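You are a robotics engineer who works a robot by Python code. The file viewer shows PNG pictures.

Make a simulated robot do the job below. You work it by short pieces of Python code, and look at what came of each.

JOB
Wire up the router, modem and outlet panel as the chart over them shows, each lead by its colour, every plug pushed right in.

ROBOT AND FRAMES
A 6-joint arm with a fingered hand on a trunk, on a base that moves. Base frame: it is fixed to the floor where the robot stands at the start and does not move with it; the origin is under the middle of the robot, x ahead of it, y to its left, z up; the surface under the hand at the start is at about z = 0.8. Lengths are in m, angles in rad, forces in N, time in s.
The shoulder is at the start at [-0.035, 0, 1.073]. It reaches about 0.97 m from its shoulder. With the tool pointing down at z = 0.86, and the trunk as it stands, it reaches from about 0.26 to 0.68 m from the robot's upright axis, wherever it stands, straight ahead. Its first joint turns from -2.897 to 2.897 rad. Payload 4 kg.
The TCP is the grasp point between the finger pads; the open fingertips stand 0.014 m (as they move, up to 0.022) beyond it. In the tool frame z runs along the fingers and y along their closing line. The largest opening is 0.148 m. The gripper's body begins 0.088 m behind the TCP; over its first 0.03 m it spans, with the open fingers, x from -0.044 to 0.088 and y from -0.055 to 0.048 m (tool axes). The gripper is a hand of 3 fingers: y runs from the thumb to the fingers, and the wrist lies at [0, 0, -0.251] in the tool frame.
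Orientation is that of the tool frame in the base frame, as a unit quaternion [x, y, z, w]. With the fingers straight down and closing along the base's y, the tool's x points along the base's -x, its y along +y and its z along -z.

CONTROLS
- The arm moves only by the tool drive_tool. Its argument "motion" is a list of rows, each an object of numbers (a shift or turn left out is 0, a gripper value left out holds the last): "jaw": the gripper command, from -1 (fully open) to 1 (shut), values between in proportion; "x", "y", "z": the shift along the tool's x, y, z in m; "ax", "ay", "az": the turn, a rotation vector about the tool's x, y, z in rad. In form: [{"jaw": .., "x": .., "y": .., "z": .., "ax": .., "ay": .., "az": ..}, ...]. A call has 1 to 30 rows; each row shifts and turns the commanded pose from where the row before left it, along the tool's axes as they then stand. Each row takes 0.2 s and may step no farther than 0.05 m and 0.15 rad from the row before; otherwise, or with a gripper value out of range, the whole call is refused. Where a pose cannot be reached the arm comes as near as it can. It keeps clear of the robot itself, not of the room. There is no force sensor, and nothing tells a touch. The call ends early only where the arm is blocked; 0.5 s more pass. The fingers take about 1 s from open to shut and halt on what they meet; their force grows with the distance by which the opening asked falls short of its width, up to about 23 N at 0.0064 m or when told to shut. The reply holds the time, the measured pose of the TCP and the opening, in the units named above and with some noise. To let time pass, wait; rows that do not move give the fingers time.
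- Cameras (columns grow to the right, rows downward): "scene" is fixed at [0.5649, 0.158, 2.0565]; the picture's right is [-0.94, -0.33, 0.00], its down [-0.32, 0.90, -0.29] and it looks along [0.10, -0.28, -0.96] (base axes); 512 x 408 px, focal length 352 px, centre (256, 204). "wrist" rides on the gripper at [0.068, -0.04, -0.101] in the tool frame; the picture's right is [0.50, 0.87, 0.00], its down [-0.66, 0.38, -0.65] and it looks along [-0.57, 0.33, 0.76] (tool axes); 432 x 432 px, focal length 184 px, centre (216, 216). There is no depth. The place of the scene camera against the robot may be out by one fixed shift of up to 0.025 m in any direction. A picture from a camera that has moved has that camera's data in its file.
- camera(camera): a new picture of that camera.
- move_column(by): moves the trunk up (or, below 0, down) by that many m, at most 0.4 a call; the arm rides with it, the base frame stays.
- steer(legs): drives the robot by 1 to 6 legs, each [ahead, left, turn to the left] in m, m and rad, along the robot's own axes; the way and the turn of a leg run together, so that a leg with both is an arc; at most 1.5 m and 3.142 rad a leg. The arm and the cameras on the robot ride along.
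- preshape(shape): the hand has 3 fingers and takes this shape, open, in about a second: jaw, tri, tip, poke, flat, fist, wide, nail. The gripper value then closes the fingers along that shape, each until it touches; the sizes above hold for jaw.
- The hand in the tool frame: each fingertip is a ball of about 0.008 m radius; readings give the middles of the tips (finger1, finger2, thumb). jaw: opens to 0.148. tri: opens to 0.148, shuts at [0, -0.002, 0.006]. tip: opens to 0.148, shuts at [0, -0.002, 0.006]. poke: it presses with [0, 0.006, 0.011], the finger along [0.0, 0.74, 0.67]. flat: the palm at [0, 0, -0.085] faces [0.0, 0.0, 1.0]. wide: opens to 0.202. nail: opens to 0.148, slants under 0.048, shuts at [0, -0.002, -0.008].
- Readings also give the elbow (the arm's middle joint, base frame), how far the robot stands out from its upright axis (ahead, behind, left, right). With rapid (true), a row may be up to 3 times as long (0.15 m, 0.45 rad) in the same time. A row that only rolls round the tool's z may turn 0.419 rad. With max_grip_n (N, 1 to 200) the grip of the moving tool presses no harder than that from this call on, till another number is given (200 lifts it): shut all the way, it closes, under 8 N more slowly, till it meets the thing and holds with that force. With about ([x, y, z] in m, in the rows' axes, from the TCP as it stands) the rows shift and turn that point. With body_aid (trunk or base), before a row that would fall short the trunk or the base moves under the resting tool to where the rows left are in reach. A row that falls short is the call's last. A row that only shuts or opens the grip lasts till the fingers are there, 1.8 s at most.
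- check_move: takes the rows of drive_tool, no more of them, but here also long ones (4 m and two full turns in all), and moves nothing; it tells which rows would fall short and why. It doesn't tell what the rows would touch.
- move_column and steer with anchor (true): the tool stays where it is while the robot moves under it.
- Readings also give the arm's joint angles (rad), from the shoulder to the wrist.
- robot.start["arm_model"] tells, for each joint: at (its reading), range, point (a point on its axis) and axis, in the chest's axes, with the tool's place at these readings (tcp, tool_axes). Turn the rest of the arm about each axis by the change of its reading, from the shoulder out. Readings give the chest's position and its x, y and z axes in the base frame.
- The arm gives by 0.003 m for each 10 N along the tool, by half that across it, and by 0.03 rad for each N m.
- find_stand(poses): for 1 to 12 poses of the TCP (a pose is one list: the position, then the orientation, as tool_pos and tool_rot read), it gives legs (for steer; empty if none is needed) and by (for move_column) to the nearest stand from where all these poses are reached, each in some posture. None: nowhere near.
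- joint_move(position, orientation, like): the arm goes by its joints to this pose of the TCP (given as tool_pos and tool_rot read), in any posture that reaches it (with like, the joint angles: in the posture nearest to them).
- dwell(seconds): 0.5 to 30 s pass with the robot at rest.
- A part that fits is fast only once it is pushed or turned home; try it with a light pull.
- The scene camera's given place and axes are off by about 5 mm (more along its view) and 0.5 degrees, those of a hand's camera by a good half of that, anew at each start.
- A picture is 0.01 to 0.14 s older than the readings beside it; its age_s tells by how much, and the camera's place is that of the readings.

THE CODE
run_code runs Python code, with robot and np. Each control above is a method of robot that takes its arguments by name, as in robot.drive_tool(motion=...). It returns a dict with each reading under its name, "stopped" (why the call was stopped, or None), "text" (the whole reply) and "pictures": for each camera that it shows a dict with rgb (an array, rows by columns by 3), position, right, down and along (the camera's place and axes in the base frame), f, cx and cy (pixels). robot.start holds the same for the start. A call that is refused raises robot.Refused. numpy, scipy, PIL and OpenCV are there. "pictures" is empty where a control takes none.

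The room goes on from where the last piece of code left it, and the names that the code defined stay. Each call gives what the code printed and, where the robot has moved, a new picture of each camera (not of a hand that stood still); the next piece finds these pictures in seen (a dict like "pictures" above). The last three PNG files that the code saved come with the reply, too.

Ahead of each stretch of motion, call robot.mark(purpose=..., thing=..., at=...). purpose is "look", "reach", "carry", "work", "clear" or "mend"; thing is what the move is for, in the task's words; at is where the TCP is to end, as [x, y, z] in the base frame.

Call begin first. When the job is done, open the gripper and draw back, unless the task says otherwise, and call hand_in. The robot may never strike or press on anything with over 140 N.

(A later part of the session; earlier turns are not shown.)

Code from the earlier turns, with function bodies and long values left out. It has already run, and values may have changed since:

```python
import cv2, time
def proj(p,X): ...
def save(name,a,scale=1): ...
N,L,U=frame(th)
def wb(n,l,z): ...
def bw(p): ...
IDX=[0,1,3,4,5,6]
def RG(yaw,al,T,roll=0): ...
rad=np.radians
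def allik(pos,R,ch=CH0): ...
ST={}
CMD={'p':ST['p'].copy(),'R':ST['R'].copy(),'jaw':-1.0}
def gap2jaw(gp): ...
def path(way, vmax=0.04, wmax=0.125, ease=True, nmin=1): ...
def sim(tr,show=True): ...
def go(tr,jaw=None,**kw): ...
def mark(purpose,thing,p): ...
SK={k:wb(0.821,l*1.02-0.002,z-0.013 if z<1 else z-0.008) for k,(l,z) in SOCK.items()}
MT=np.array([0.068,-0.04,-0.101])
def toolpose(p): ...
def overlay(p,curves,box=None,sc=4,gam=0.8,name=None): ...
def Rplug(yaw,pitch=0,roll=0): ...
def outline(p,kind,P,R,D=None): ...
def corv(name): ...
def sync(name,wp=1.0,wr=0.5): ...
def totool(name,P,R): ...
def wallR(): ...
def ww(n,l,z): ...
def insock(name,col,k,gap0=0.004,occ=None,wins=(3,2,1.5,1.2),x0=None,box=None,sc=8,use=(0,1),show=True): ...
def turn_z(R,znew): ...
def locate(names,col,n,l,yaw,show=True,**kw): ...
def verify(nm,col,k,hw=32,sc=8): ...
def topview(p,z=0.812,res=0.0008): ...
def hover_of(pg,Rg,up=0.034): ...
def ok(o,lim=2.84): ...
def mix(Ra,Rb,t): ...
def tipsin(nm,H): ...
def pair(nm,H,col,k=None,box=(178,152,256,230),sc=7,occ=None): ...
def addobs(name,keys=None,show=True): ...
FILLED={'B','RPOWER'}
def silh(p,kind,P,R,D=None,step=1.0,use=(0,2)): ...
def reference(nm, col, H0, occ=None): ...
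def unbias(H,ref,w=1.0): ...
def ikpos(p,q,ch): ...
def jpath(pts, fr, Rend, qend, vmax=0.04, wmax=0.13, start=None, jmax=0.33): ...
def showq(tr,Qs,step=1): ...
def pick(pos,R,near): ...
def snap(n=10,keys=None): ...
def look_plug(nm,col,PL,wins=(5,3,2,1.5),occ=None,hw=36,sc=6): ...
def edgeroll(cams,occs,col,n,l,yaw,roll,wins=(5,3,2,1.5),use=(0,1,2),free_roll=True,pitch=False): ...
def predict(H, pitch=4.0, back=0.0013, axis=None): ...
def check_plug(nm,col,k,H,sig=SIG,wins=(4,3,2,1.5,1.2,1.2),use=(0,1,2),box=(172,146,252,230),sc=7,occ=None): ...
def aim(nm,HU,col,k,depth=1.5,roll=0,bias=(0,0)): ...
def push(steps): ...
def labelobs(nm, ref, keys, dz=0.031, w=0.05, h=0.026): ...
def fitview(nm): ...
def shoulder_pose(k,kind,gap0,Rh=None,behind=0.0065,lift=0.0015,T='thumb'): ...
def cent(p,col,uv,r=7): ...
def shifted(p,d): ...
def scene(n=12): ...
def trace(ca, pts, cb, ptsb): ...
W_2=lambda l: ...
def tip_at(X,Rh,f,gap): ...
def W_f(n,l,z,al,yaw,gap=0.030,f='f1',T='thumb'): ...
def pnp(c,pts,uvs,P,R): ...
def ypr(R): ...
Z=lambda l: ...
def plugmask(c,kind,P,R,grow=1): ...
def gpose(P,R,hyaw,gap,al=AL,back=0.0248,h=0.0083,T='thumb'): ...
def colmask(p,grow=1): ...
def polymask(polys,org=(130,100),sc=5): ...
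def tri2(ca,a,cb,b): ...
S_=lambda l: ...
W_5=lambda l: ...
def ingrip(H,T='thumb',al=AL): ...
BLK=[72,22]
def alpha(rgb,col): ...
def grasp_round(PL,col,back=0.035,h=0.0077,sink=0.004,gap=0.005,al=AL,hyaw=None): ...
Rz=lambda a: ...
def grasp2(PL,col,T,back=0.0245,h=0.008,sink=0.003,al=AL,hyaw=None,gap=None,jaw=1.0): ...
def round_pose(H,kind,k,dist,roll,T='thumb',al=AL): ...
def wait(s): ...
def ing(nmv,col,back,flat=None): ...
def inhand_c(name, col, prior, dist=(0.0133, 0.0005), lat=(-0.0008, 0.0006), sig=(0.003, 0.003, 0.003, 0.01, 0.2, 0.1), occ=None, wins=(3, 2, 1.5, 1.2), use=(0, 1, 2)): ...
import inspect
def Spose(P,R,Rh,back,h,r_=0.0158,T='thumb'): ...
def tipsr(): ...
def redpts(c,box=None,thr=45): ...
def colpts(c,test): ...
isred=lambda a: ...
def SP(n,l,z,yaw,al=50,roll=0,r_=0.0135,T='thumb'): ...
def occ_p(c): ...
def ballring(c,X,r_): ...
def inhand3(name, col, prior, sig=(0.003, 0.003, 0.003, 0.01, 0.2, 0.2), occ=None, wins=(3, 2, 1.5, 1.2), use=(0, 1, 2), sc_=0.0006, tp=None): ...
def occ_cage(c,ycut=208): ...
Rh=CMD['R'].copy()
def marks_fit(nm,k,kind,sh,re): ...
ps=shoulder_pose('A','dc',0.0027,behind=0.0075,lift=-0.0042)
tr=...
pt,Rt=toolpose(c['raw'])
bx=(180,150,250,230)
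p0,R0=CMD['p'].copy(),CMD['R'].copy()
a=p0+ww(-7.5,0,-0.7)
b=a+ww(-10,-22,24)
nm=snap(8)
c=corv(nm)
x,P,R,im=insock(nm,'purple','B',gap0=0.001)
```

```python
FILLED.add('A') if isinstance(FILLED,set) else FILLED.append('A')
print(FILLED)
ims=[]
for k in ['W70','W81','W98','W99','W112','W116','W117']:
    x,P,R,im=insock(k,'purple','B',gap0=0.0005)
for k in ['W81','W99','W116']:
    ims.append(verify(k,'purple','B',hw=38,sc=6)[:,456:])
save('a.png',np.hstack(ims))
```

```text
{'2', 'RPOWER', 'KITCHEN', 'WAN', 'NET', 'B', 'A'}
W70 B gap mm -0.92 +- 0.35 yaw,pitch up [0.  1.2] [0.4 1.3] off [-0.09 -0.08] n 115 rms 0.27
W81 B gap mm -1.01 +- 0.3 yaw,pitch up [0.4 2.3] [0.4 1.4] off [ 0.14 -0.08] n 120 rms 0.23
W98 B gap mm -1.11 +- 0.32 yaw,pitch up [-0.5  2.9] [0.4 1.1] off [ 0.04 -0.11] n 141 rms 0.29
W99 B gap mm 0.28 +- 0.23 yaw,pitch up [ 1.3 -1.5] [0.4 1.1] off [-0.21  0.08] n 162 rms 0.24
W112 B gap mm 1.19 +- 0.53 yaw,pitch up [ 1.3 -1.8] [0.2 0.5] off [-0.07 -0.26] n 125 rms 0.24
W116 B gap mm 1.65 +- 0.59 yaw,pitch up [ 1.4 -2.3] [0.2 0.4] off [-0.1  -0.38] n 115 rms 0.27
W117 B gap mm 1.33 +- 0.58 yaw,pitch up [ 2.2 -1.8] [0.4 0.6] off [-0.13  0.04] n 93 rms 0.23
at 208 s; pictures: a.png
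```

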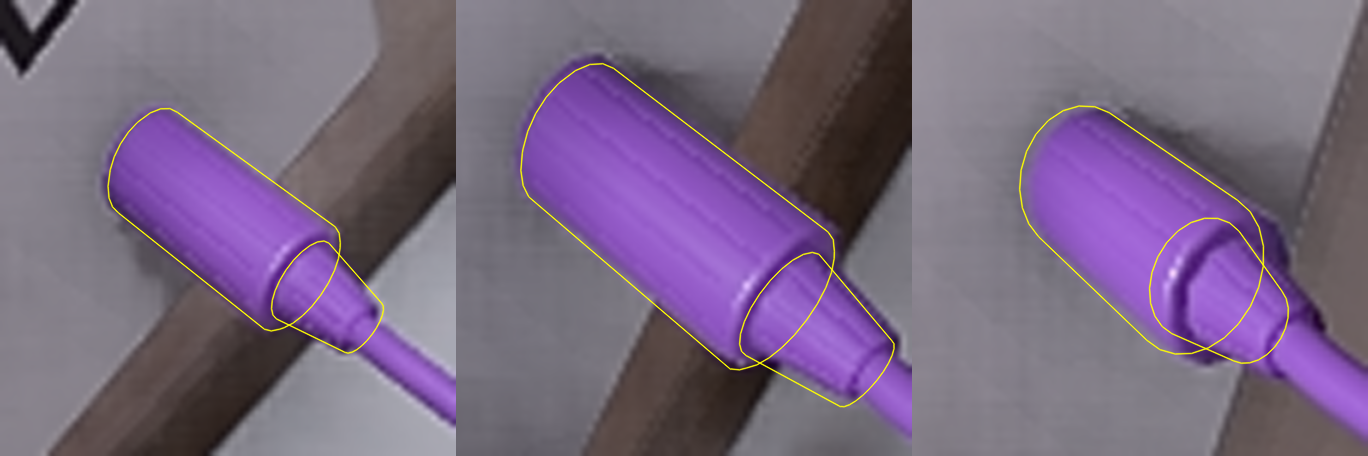

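```python
sync(nm)
Rh=CMD['R'].copy();ps=shoulder_pose('B','dc',0.002,behind=0.0075,lift=-0.0042)
tr=[(ps+ww(-4,10,24),Rh),(ps+ww(-2,1,14),Rh),(ps+ww(0,0.5,2),Rh),(ps+ww(0,0.5,0.5),Rh),(ps+ww(0.5,0.5,0.5),Rh),(ps+ww(5,0.5,0.7),Rh),(ps+ww(10.5,0.5,1.2),Rh)]
if ok(sim(tr,False)):
    mark("mend","purple lead's plug in socket B",ps+ww(4,0,0))
    go(tr,jaw=[None,None,None,gap2jaw(0.003),None,None,None],max_grip_n=15);tipsr()
    nm=snap(6);c=corv(nm)
    pt,Rt=toolpose(c['raw']);print([((pt+Rt@np.array(t)-SK['B'])@wallR()*1000).round(1) for t in ST['tips']]);sync(nm,0,0)
    save('a.png',np.hstack([overlay(c,[],bx,9,gam=0.6),overlay(c,outline(c,'dc',SK['B'],wallR()),bx,9,gam=0.6)]))
```

```text
sync mm [-1.3706  0.3922 -1.7261] deg [ 0.03 -0.03  0.23]
t 209.5 at [0.782  0.0356 0.9295] err mm [-3.0672  0.1113  0.5174] rot err deg [-0.08  0.23  0.2 ] gap 0.0107 q [ 0.077  0.604  1.878 -0.194 -0.684 -2.724]
gap 0.0107 r [12.1 10.9  9.7] z [4.6 4.8 4. ]
W118 sockets ['AERIAL', 'MPOWER']
[array([-33.2,  -9.3,  -5.6]), array([-32.1,   9.8,  -1.4]), array([-27.2,  -3.3,  10.7])]
sync mm [-4.3018 -0.6574 -0.2789] deg [-0.02  0.19  0.2 ]
at 209 s; pictures: scene, wrist, a.png
```

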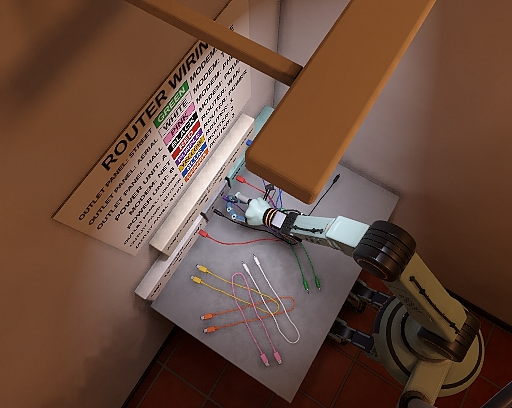

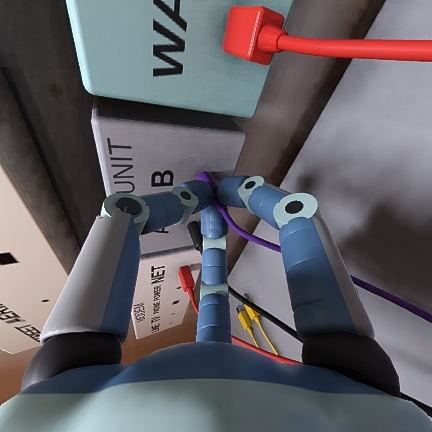

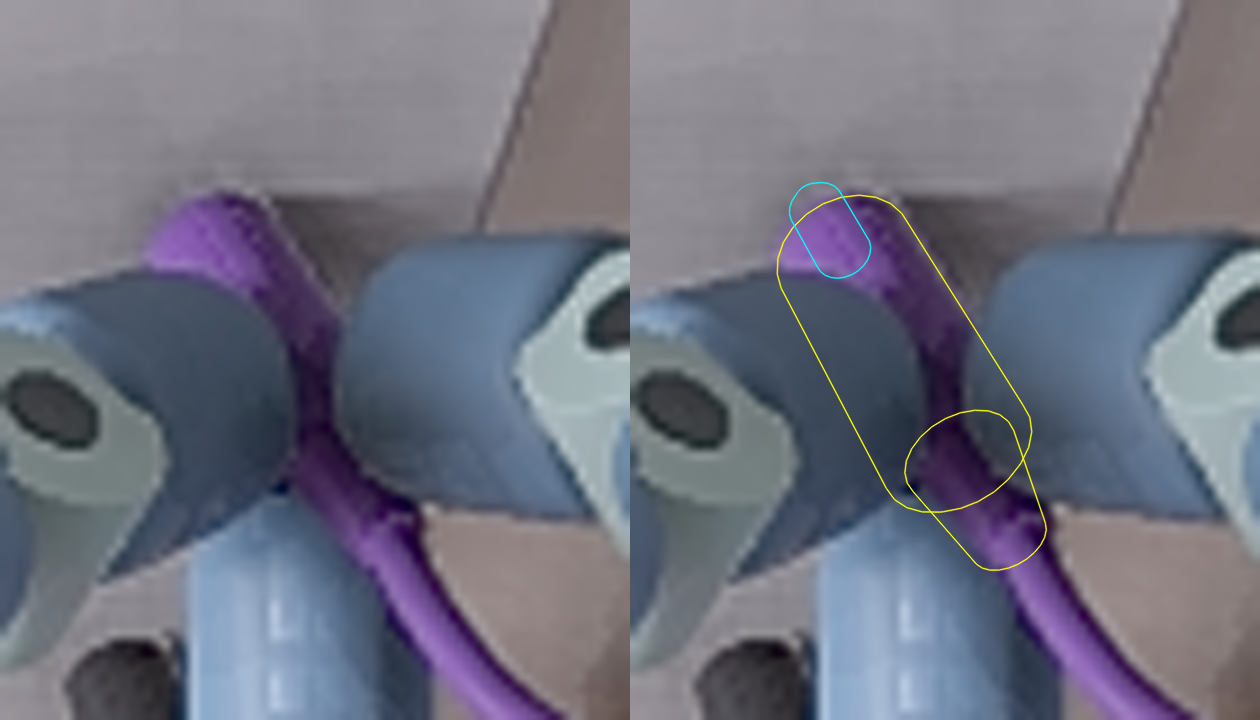

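```python
p0,R0=CMD['p'].copy(),CMD['R'].copy();a=p0+ww(-6.5,0,-0.5)
mark("work","light pull on purple lead's plug",a)
go([(p0+ww(-4,0,-0.5),R0),(a,R0)])
b=a+ww(-24,-4,34)
mark("clear","purple lead's plug",b)
go([(a+ww(-1,0,0),R0),(a+ww(-8,-1,16),R0),(b,R0)],jaw=gap2jaw(0.030),max_grip_n=200)
nm=snap(8);c=corv(nm)
x,P,R,im=insock(nm,'purple','B',gap0=0.000)
save('a.png',np.hstack([verify(nm,'black','A'),]));save('b.png',np.hstack([verify(nm,'purple','B')]))
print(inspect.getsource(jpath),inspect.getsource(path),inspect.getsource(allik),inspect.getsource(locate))
```

```text
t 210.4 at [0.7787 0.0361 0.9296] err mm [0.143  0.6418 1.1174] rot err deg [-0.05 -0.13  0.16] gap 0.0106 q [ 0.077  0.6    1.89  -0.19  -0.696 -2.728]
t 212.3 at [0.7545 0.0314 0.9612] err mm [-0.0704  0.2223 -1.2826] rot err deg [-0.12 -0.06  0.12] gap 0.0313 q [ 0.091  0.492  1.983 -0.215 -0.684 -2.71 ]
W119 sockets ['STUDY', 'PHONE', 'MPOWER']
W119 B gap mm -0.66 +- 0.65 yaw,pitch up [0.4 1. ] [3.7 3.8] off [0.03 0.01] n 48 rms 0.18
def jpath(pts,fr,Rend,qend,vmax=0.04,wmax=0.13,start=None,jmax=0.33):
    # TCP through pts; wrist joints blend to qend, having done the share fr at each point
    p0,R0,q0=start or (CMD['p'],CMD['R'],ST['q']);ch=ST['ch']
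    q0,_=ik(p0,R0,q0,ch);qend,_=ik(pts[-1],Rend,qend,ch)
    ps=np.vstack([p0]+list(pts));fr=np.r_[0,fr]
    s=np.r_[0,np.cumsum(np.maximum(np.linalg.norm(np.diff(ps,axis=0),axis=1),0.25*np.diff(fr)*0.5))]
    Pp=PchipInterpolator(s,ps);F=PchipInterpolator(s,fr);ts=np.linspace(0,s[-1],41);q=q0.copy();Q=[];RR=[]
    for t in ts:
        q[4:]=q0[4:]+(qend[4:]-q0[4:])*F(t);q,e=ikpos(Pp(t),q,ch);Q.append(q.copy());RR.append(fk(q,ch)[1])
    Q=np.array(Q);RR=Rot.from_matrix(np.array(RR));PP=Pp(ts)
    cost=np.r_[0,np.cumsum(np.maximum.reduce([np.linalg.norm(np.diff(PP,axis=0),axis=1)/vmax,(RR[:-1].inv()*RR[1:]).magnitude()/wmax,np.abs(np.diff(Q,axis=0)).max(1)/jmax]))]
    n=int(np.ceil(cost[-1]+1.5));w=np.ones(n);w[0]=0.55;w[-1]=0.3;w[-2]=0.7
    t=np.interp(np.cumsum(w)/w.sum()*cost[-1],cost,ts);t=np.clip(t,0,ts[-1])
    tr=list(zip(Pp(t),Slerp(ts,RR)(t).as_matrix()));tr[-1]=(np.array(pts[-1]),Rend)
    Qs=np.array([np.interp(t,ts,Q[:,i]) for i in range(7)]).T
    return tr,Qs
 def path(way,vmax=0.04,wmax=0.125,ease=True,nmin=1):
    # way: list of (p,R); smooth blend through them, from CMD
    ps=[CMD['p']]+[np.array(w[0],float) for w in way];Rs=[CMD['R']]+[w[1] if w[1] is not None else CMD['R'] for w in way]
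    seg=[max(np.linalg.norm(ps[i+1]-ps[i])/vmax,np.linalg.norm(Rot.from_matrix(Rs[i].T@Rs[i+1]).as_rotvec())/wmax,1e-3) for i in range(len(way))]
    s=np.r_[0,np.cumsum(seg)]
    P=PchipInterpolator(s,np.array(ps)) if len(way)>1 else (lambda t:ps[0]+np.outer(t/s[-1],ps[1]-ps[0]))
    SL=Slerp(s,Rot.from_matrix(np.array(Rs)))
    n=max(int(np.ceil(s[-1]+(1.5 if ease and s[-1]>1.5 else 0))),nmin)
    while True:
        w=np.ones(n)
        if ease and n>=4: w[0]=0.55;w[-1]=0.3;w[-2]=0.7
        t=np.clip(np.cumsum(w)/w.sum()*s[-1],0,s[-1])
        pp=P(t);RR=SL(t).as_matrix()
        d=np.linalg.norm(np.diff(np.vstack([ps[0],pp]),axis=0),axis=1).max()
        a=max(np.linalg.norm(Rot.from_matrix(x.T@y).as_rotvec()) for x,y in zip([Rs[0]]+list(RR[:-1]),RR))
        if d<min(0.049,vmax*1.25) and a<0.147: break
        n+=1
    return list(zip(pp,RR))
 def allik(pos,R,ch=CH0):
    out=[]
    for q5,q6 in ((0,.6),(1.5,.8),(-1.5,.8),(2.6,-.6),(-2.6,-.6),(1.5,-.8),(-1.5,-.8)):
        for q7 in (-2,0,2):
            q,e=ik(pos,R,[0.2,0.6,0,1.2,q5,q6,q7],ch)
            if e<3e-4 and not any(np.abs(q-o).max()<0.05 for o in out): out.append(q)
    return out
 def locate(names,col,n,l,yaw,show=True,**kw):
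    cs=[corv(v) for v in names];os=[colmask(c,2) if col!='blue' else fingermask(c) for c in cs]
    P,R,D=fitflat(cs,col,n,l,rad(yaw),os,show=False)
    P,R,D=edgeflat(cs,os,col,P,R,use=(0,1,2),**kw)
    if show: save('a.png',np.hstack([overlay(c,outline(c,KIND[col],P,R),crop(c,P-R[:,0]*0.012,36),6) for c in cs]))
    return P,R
at 212 s; pictures: scene, wrist, a.png, b.png
```

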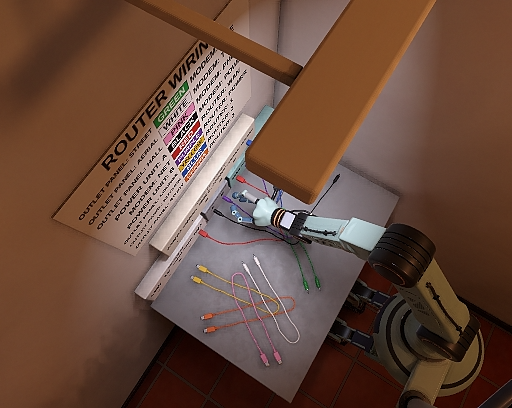

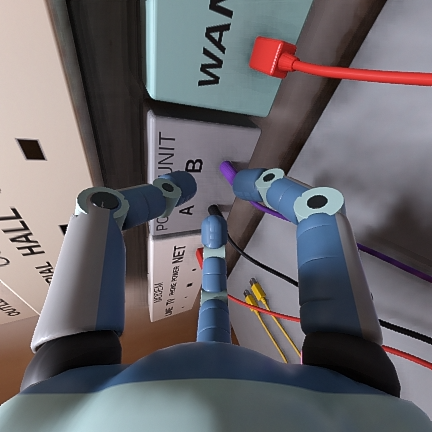

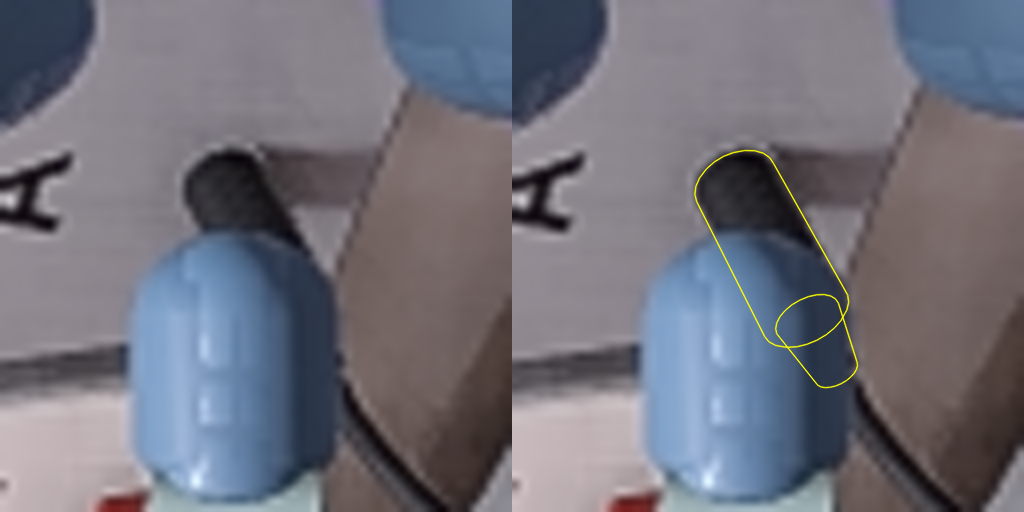

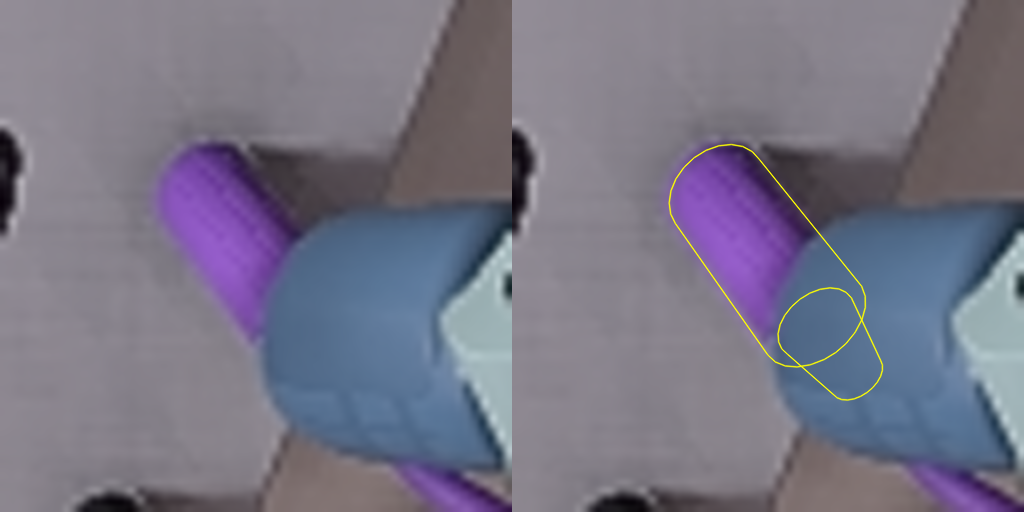

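```python
sync(nm)
sc=scene(10);save('a.png',topview(sc,0.805))
K2=(wb(0.522,-0.294,0.8064),Rplug(rad(-90)))
for al_ in (50,60):
    pg,Rg=gpose(*K2,-90,0.030,al=rad(al_),back=0.0215,h=0.012)
    print(al_,[q[IDX].round(2).tolist() for q in allik(hover_of(pg,Rg),Rg,ST['ch'])])
for w in [(0.45,0.04,0.808,-70,55),(0.47,0.06,0.808,-20,55),(0.55,0.19,0.808,0,55),(0.55,0.19,0.808,-55,55),(0.70,0.265,0.808,-25,55),(0.77,0.233,0.922,0,65)]:
    print(w,[q[IDX].round(2).tolist() for q in allik(*SP(*w),ST['ch'])])
```

```text
sync mm [ 0.5055 -1.0534 -0.8407] deg [-0.08 -0.03  0.11]
50 [[0.29, 0.59, 1.98, -1.46, 0.79, -0.56], [0.29, 0.59, 1.98, 1.68, -0.79, 2.58]]
60 [[0.22, 0.66, 1.98, -1.57, 0.97, -0.39], [0.22, 0.66, 1.98, 1.57, -0.97, 2.75]]
(0.45, 0.04, 0.808, -70, 55) [[-0.49, 0.66, 2.27, -1.4, 1.05, -0.06]]
(0.47, 0.06, 0.808, -20, 55) []
(0.55, 0.19, 0.808, 0, 55) [[-0.42, 0.64, 2.43, -2.7, 1.06, -0.04]]
(0.55, 0.19, 0.808, -55, 55) [[-0.67, 0.77, 1.89, -1.34, 1.11, -0.38], [-0.67, 0.77, 1.89, 1.8, -1.11, 2.76]]
(0.7, 0.265, 0.808, -25, 55) [[-0.57, 0.85, 1.65, -1.77, 0.85, -0.63], [-0.57, 0.85, 1.65, 1.38, -0.85, 2.51]]
(0.77, 0.233, 0.922, 0, 65) [[-0.35, 0.62, 1.81, 0.57, -0.66, 2.77], [-0.35, 0.62, 1.81, -2.57, 0.66, -0.37]]
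at 212 s; pictures: a.png
```

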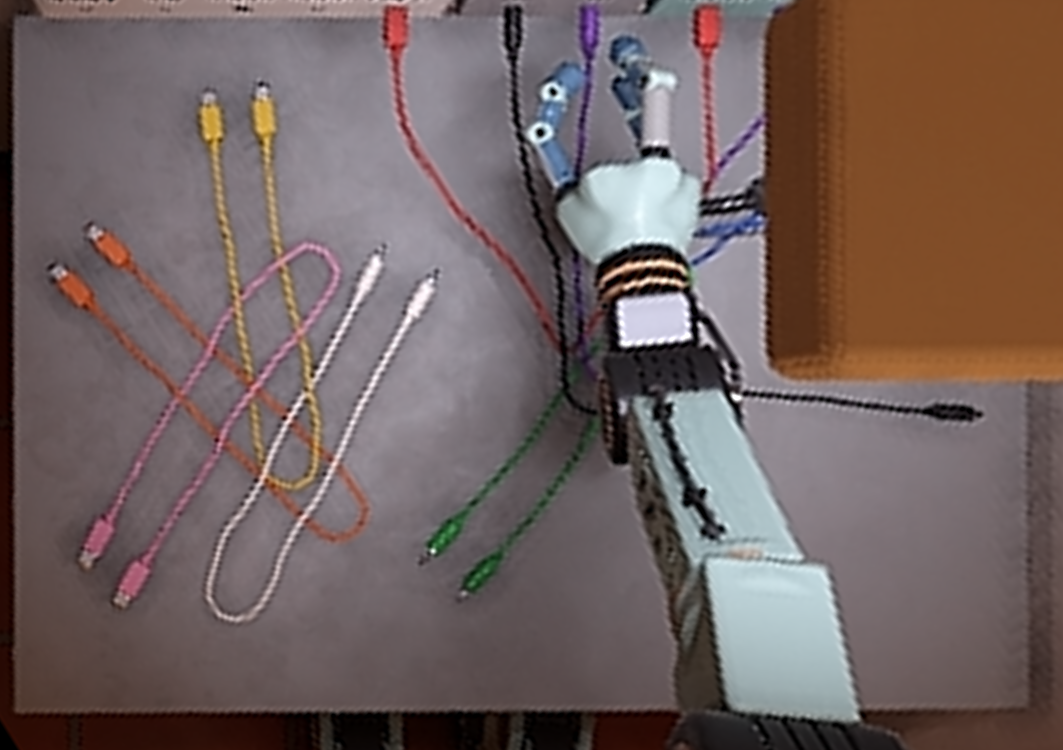

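```python
K2=(wb(0.5187,-0.2965,0.8064),Rplug(rad(-95)))
pg,Rg=gpose(*K2,-93,0.030,back=0.0215,h=0.012);ph=hover_of(pg,Rg,0.030)
qe=pick(ph,Rg,np.array([0.29,0.59,0,1.98,-1.46,0.79,-0.56]))
pts=[wb(0.70,0.01,0.975),wb(0.60,-0.10,0.95),wb(0.525,-0.235,0.895),ph]
tr,Qs=jpath(pts,[0.12,0.55,0.95,1.0],Rg,qe)
showq(tr,Qs)
print([bw(p+R@MT).round(3).tolist() for p,R in tr])
```

```text
[ 0.11  0.43  2.03 -0.26 -0.63 -2.63] [0.736 0.025 0.968] wrist [0.51 0.01 1.08] z [ 0.9   0.05 -0.43]
[ 0.14  0.34  2.1  -0.34 -0.53 -2.48] [0.705 0.012 0.975] wrist [0.49 0.   1.1 ] z [ 0.86  0.04 -0.51]
[ 0.17  0.29  2.13 -0.43 -0.42 -2.33] [ 0.682 -0.001  0.974] wrist [ 0.48 -0.01  1.12] z [ 0.81  0.02 -0.58]
[ 0.19  0.25  2.14 -0.51 -0.31 -2.18] [ 0.663 -0.017  0.971] wrist [ 0.47 -0.01  1.13] z [ 0.76 -0.01 -0.65]
[ 0.21  0.23  2.13 -0.6  -0.2  -2.02] [ 0.646 -0.036  0.967] wrist [ 0.47 -0.02  1.14] z [ 0.71 -0.06 -0.7 ]
[ 0.23  0.21  2.12 -0.68 -0.1  -1.87] [ 0.632 -0.055  0.962] wrist [ 0.47 -0.03  1.15] z [ 0.65 -0.11 -0.75]
[ 0.24  0.21  2.11 -0.76  0.01 -1.72] [ 0.618 -0.075  0.957] wrist [ 0.47 -0.03  1.16] z [ 0.58 -0.17 -0.79]
[ 0.24  0.21  2.1  -0.85  0.11 -1.58] [ 0.604 -0.095  0.952] wrist [ 0.47 -0.03  1.16] z [ 0.52 -0.24 -0.82]
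[ 0.24  0.22  2.08 -0.93  0.21 -1.43] [ 0.59  -0.114  0.946] wrist [ 0.48 -0.04  1.16] z [ 0.45 -0.31 -0.84]
[ 0.24  0.25  2.07 -1.    0.31 -1.29] [ 0.578 -0.134  0.94 ] wrist [ 0.48 -0.04  1.15] z [ 0.38 -0.39 -0.84]
[ 0.24  0.28  2.05 -1.08  0.41 -1.15] [ 0.567 -0.155  0.933] wrist [ 0.49 -0.04  1.14] z [ 0.31 -0.47 -0.83]
[ 0.24  0.32  2.04 -1.16  0.5  -1.02] [ 0.556 -0.175  0.926] wrist [ 0.5  -0.04  1.13] z [ 0.24 -0.54 -0.81]
[ 0.24  0.37  2.02 -1.23  0.6  -0.88] [ 0.545 -0.197  0.917] wrist [ 0.5  -0.04  1.11] z [ 0.17 -0.62 -0.77]
[ 0.25  0.43  2.   -1.3   0.69 -0.75] [ 0.533 -0.221  0.905] wrist [ 0.51 -0.05  1.09] z [ 0.1  -0.69 -0.72]
[ 0.27  0.52  1.97 -1.36  0.77 -0.64] [ 0.518 -0.246  0.884] wrist [ 0.51 -0.06  1.05] z [ 0.02 -0.74 -0.67]
[ 0.28  0.58  1.95 -1.39  0.8  -0.6 ] [ 0.51  -0.261  0.864] wrist [ 0.52 -0.07  1.03] z [-0.02 -0.76 -0.65]
[ 0.29  0.61  1.94 -1.4   0.81 -0.58] [ 0.507 -0.266  0.854] wrist [ 0.52 -0.07  1.02] z [-0.04 -0.76 -0.64]
[[0.656, -0.057, 1.024], [0.626, -0.07, 1.033], [0.603, -0.082, 1.035], [0.583, -0.095, 1.035], [0.565, -0.108, 1.035], [0.549, -0.121, 1.035], [0.533, -0.132, 1.035], [0.518, -0.142, 1.035], [0.504, -0.15, 1.034], [0.492, -0.157, 1.032], [0.482, -0.164, 1.029], [0.473, -0.17, 1.024], [0.465, -0.177, 1.015], [0.456, -0.186, 1.001], [0.447, -0.199, 0.979], [0.443, -0.207, 0.959], [0.441, -0.211, 0.95]]
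at 212 s; pictures: none, as the robot has not moved
```

```python
mark("reach","black lead's second plug",pg)
go(tr,jaw=gap2jaw(0.030))
nm=snap(8)
K2=look_plug(nm,'black',K2,wins=(8,6,4,3,2,1.5))
sync(nm)
sc=scene(12);save('b.png',topview(sc,0.8025))
```

```text
t 216.2 at [ 0.5068 -0.2638  0.8552] err mm [0.1096 2.5368 0.7198] rot err deg [-0.01 -0.14  0.11] gap 0.0314 q [ 0.286  0.609  1.941 -1.398  0.81  -0.576]
W120 sockets []
black front [ 0.5212 -0.2984  0.8064] yaw -92.1 table 0.8 {} rms px 0.19 [72]
sync mm [-2.0063  2.3462  0.274 ] deg [ 0.01 -0.14  0.1 ]
at 216 s; pictures: scene, wrist, a.png, b.png
```

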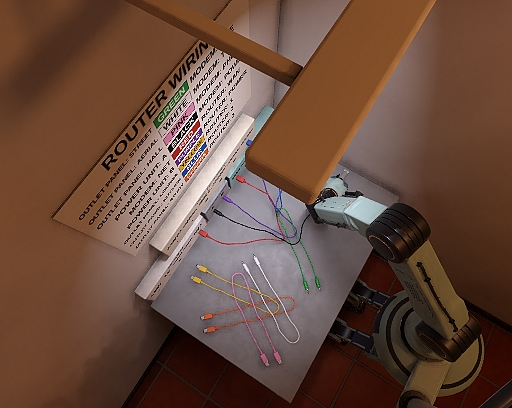

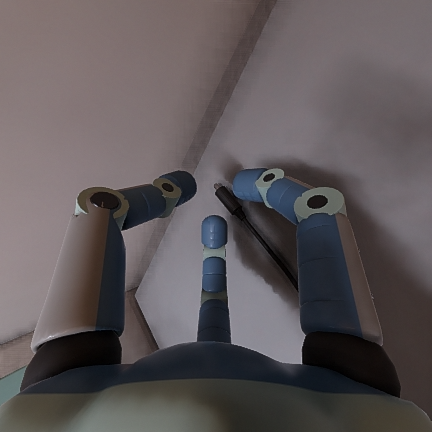

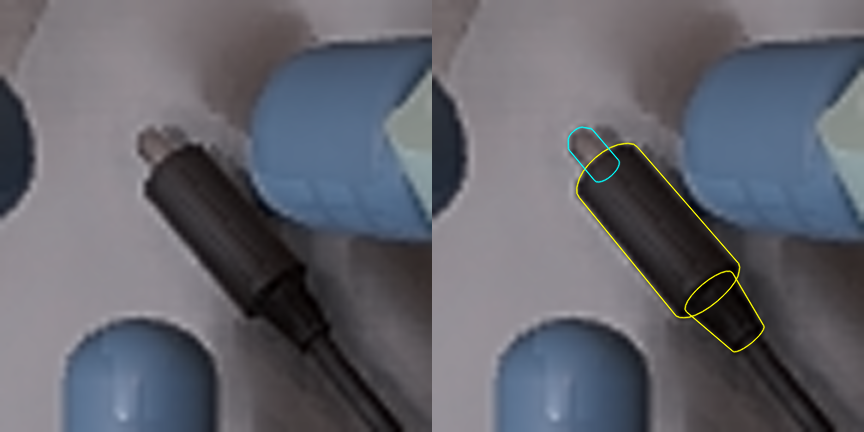

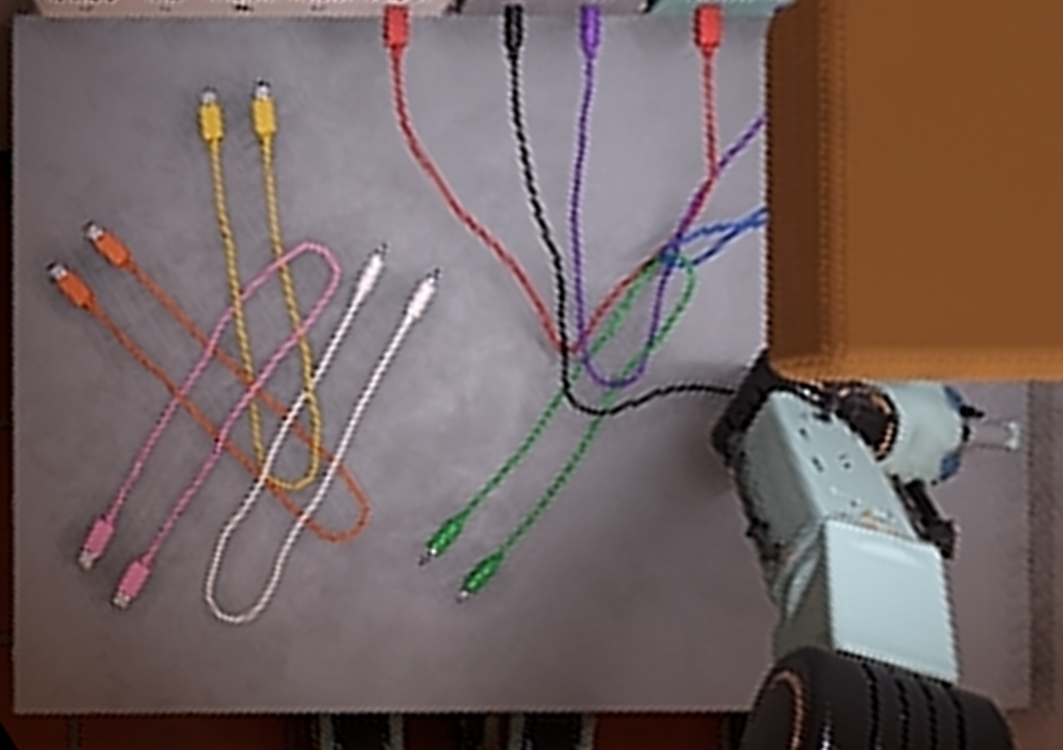

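```python
def cable_line(sc,col,a,b,z=0.8023,hw=0.009,n=25):
    # centre line of a cable near the segment a-b (wall n,l), from a rectified scene picture
    a,b=np.array(a),np.array(b);d=(b-a)/np.linalg.norm(b-a);nn=np.array([-d[1],d[0]]);ts=np.linspace(-hw,hw,73);out=[]
    for s in np.linspace(0,1,n):
        pts=a+(b-a)*s+np.outer(ts,nn);uv=proj(sc,np.array([wb(p[0],p[1],z) for p in pts]))
        pr=cv2.remap(sc['rgb'].astype(np.float32),(uv[:,0]-.5).astype(np.float32)[None],(uv[:,1]-.5).astype(np.float32)[None],cv2.INTER_LINEAR)[0]
        bg=0.5*(pr[:6].mean(0)+pr[-6:].mean(0));w=np.linalg.norm(pr-bg,axis=1) if col is None else col(pr)-col(bg[None])
        w=np.clip(w-0.3*w.max(),0,None);out.append(a+(b-a)*s+nn*(w@ts/w.sum()))
    out=np.array(out);m=out.mean(0);u=np.linalg.svd(out-m)[2][0];u*=np.sign(u@d)
    print('centre',m.round(4),'yaw',np.degrees(np.arctan2(u[1],u[0])).round(1),'rms mm',(np.std((out-m)@np.array([-u[1],u[0]]))*1000).round(2));return m,u
grn=lambda p:p[:,1]-0.5*(p[:,0]+p[:,2])
m,u=cable_line(sc,grn,(0.442,0.048),(0.484,0.018))
m2,u2=cable_line(sc,None,(0.442,0.048),(0.484,0.018))
Xp=0.5*(m+m2)+np.array([0.001,-0.001])
def pinch_rows(PL,hyaw,back=0.0215,al=50,gap0=0.030):
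    Rh=RG(rad(hyaw),rad(al),'thumb');p1=Spose(*PL,Rh,back,0.0115);p2=Spose(*PL,Rh,back,0.0079);d=CMD['p']-p1;d[2]=0
    return [(p1+d*0.3+U*0.020,Rh),(p1+U*0.008,Rh),(p1+U*0.001,Rh),(p1,Rh),(p1,Rh),(p2,Rh)]
tr=pinch_rows(K2,-92)
print(ok(sim(tr,True)))
```

```text
centre [0.4634 0.0336] yaw -35.9 rms mm 0.09
centre [0.4635 0.0338] yaw -35.9 rms mm 0.22
[[ 0.3   0.65  1.9  -1.42  0.8  -0.58  0.    0.52 -0.27  0.84  0.52 -0.08  1.  ]
 [ 0.3   0.69  1.87 -1.43  0.79 -0.57  0.    0.52 -0.28  0.83  0.53 -0.09  0.99]
 [ 0.3   0.71  1.86 -1.44  0.79 -0.55  0.    0.52 -0.28  0.82  0.53 -0.09  0.98]
 [ 0.3   0.71  1.86 -1.45  0.79 -0.55  0.    0.52 -0.28  0.82  0.53 -0.09  0.98]
 [ 0.3   0.71  1.86 -1.45  0.79 -0.55  0.    0.52 -0.28  0.82  0.53 -0.09  0.98]
 [ 0.3   0.72  1.86 -1.45  0.79 -0.54  0.    0.52 -0.28  0.82  0.53 -0.09  0.98]]
True
at 216 s; pictures: none, as the robot has not moved
```

```python
mark("reach","black lead's second plug",tr[-1][0])
go(tr,jaw=[None]*4+[gap2jaw(0.0105)]*2,max_grip_n=2);tipsr()
nm=snap(8)
BLK[:]=[55,18]
K2b=look_plug(nm,'black',K2,wins=(4,3,2,1.5))
Hk=totool(nm,*K2b);ingrip(Hk);sync(nm,0,0)
```

```text
t 218.8 at [ 0.524  -0.2777  0.818 ] err mm [ 2.1167 -0.1642  0.3201] rot err deg [ 0.02  0.05 -0.21] gap 0.013 q [ 0.3    0.719  1.854 -1.442  0.794 -0.548]
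gap 0.013 r [11.  14.6 13.1] z [5.  4.8 5.2]
W121 sockets []
black front [ 0.519  -0.2966  0.8064] yaw -89.1 table 0.8 {} rms px 0.31 [27]
plug vs hand: yaw,pitch up,roll [ 2.9  0.1 -0.1]  S in plug frame mm [-19.7   5.5   1.5]  tips [[-18.2, -4.8, 5.2], [-18.4, 18.8, 3.9], [-6.4, 5.1, 18.3]]
sync mm [ 2.2801 -0.1391  0.2637] deg [ 0.08 -0.03 -0.15]
at 219 s; pictures: scene, wrist, a.png
```

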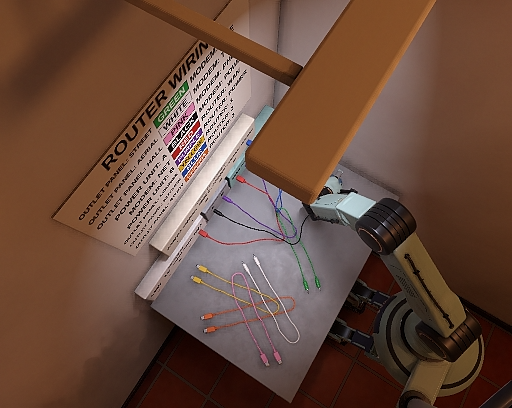

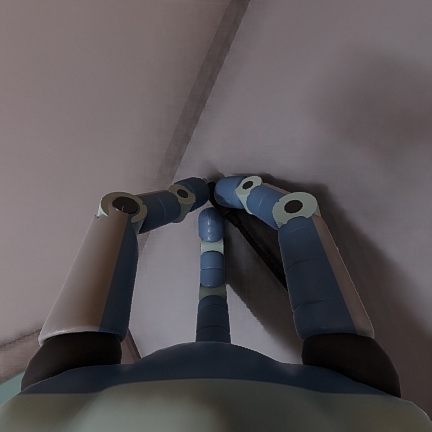

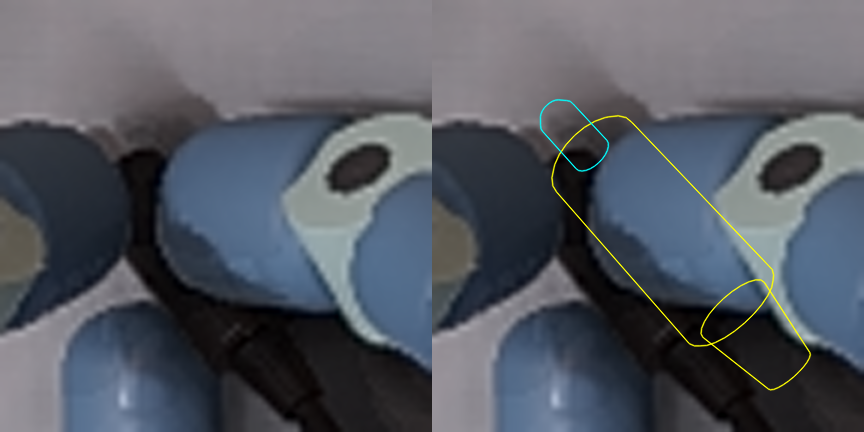

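```python
c=corv(nm);pt,Rt=toolpose(c['raw']);tw=np.array([pt+Rt@np.array(t) for t in ST['tips']]);print([bw(t).round(4) for t in tw])
Sm=tw[:2].mean(0);P0=Sm+K2[1][:,0]*0.0215;P0[2]=0.8064
K2b=look_plug(nm,'black',(P0,K2[1]),wins=(2.5,2,1.5),occ=colmask(c,1))
Hk=totool(nm,*K2b);ingrip(Hk)
box=(180,155,260,235)
save('a.png',np.hstack([overlay(c,[],box,7,gam=0.45),overlay(c,outline(c,'dc',*K2b),box,7,gam=0.45)]))
```

```text
[array([ 0.514 , -0.2785,  0.8116]), array([ 0.5375, -0.2779,  0.8102]), array([ 0.524 , -0.2901,  0.8246])]
black front [ 0.5253 -0.2988  0.8064] yaw -91.7 table 0.8 {} rms px 0.2 [42]
plug vs hand: yaw,pitch up,roll [ 0.4  0.1 -0.1]  S in plug frame mm [-22.   -1.7   1.5]  tips [[-20.0, -11.9, 5.2], [-21.3, 11.6, 3.9], [-8.7, -1.5, 18.3]]
at 219 s; pictures: a.png
```

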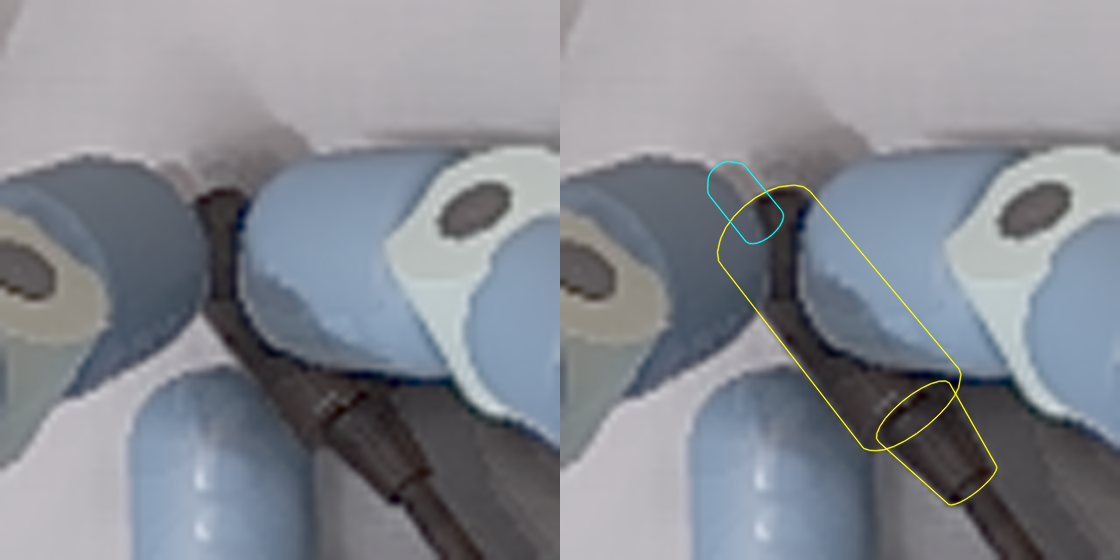

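```python
sync(nm)
p0,R0=CMD['p'].copy(),CMD['R'].copy()
hy=-66;hd=np.array([np.cos(rad(hy)),np.sin(rad(hy))]);Sx=Xp-hd*0.0015
way=[SP(0.524,-0.268,0.826,-91),SP(0.512,-0.15,0.838,-82),SP(0.478,-0.01,0.834,-69),SP(Sx[0],Sx[1]-0.001,0.8185,hy)]
hop=path(way,vmax=0.05)
fin=[SP(Sx[0],Sx[1]-0.001,0.8125,hy,r_=0.0158),SP(Sx[0],Sx[1]-0.001,0.8083,hy,r_=0.0158)]
tr=[(p0,R0),(p0,R0)]+hop+fin
jw=[gap2jaw(0.0150),gap2jaw(0.0105)]+[None]*len(hop)+[None,gap2jaw(0.016)]
res=sim(tr,True)
if ok(res):
    mark("carry","black lead's second plug, onto the green cable to seat it in the fingers",tr[-1][0])
    go(tr,jaw=jw);tipsr()
    nm=snap(8);c=corv(nm);save('b.png',c['rgb'],2)
    save('a.png',overlay(c,[],(165,140,275,250),8,gam=0.6))
```

```text
sync mm [ 2.2801 -0.1391  0.2637] deg [ 0.08 -0.03 -0.15]
[[ 0.3   0.72  1.85 -1.44  0.79 -0.55  0.    0.52 -0.28  0.82  0.53 -0.09  0.98]
 [ 0.3   0.72  1.85 -1.44  0.79 -0.55  0.    0.52 -0.28  0.82  0.53 -0.09  0.98]
 [ 0.28  0.67  1.89 -1.44  0.8  -0.56  0.    0.52 -0.26  0.84  0.53 -0.07  1.  ]
 [ 0.21  0.62  1.98 -1.47  0.81 -0.51  0.    0.52 -0.23  0.84  0.51 -0.03  1.  ]
 [ 0.11  0.58  2.06 -1.48  0.83 -0.44  0.    0.52 -0.18  0.85  0.5   0.01  1.01]
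 [ 0.01  0.55  2.14 -1.5   0.86 -0.37  0.    0.51 -0.13  0.85  0.48  0.06  1.01]
 [-0.09  0.53  2.21 -1.52  0.88 -0.31  0.    0.5  -0.09  0.85  0.45  0.1   1.01]
 [-0.2   0.52  2.26 -1.52  0.9  -0.25  0.    0.49 -0.05  0.84  0.43  0.14  1.01]
 [-0.31  0.52  2.3  -1.51  0.93 -0.2   0.    0.48 -0.01  0.84  0.41  0.17  1.  ]
 [-0.39  0.55  2.31 -1.49  0.94 -0.16  0.    0.47  0.02  0.83  0.39  0.2   0.99]
 [-0.43  0.57  2.31 -1.49  0.95 -0.13  0.    0.46  0.03  0.83  0.39  0.21  0.99]
 [-0.42  0.58  2.31 -1.5   0.94 -0.12  0.    0.46  0.03  0.82  0.39  0.21  0.98]
 [-0.42  0.6   2.3  -1.51  0.94 -0.11  0.    0.46  0.03  0.82  0.39  0.21  0.98]]
t 221.9 at [0.4631 0.0326 0.818 ] err mm [-1.0346  0.1299 -0.0799] rot err deg [0.16 0.22 0.1 ] gap 0.0142 q [-0.426  0.595  2.307 -1.506  0.944 -0.105]
gap 0.0142 r [16.4 13.8 16. ] z [6.4 5.2 5.9]
W122 sockets []
at 222 s; pictures: scene, wrist, b.png, a.png
```

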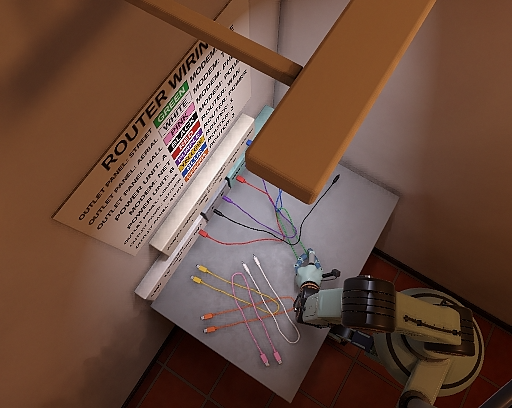

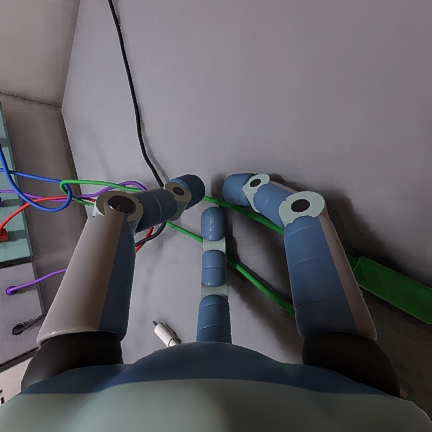

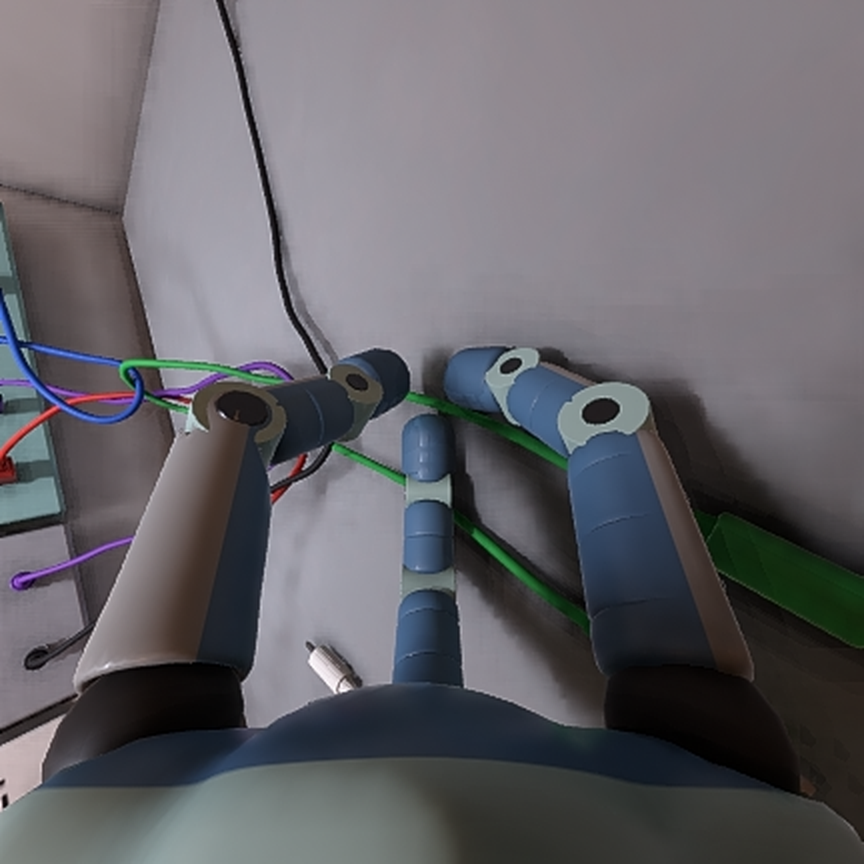

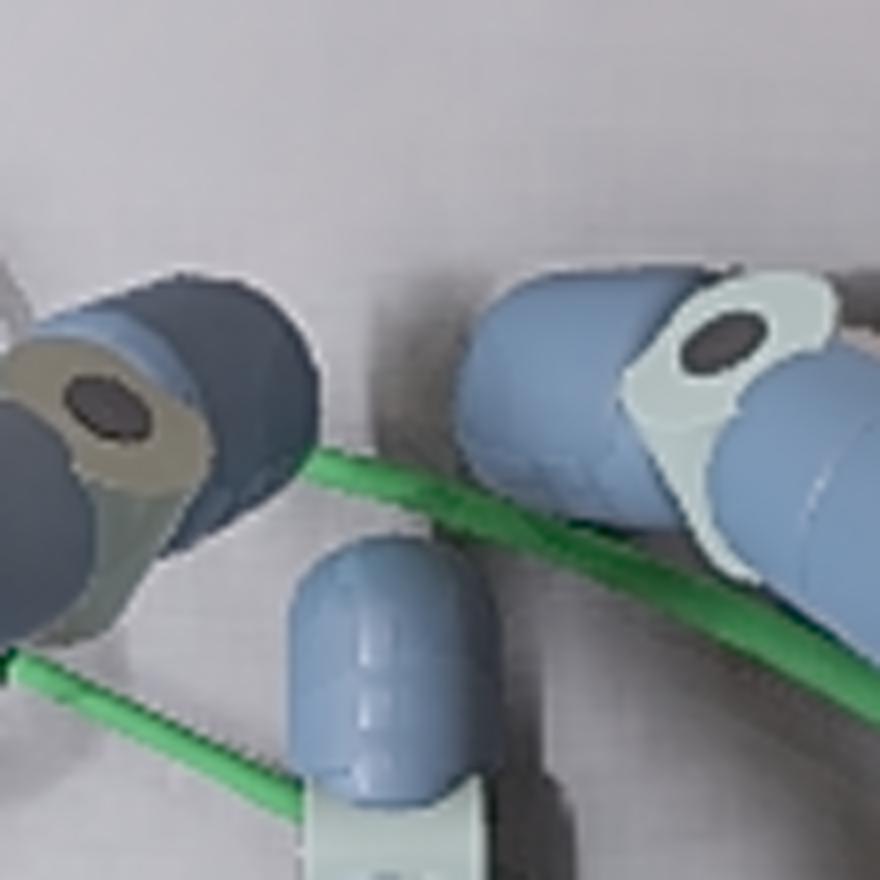

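```python
sc=scene(10);save('b.png',topview(sc,0.8064))
m,u=cable_line(sc,None,(0.524,-0.272),(0.524,-0.294),z=0.8064,hw=0.014,n=8)
sync(nm)
pg,Rg=gpose(*K2b,-92,0.030,back=0.0225,h=0.0125)
way=[SP(0.470,0.015,0.830,-68),SP(0.505,-0.14,0.850,-82),(pg+ww(-2,14,22),Rg),(pg,Rg)]
tr=path(way,vmax=0.045)
if ok(sim(tr,False)):
    mark("mend","black lead's second plug",pg)
    go(tr,jaw=[None]+[gap2jaw(0.030)]*(len(tr)-1),max_grip_n=200)
    nm=snap(8)
    K2=look_plug(nm,'black',K2b,wins=(6,4,3,2,1.5));sync(nm);ingrip(totool(nm,*K2))
```

```text
centre [ 0.5201 -0.283 ] yaw -92.5 rms mm 0.19
sync mm [-1.9599  0.1662 -0.3313] deg [0.15 0.16 0.07]
t 224.4 at [ 0.5266 -0.2789  0.8266] err mm [0.785  0.3647 1.6198] rot err deg [ 0.28 -0.02 -0.16] gap 0.0289 q [ 0.304  0.707  1.84  -1.415  0.794 -0.586]
W123 sockets []
black front [ 0.5211 -0.2954  0.8064] yaw -94.7 table 0.8 {} rms px 0.15 [79]
sync mm [ 0.9731 -0.1611  0.2889] deg [ 0.27 -0.   -0.18]
plug vs hand: yaw,pitch up,roll [-2.5  0.3  0. ]  S in plug frame mm [-17.3   4.4   8.9]  tips [[-17.8, -15.8, 6.7], [-20.5, 24.2, 5.7], [3.4, 5.8, 32.7]]
at 224 s; pictures: scene, wrist, b.png, a.png
```

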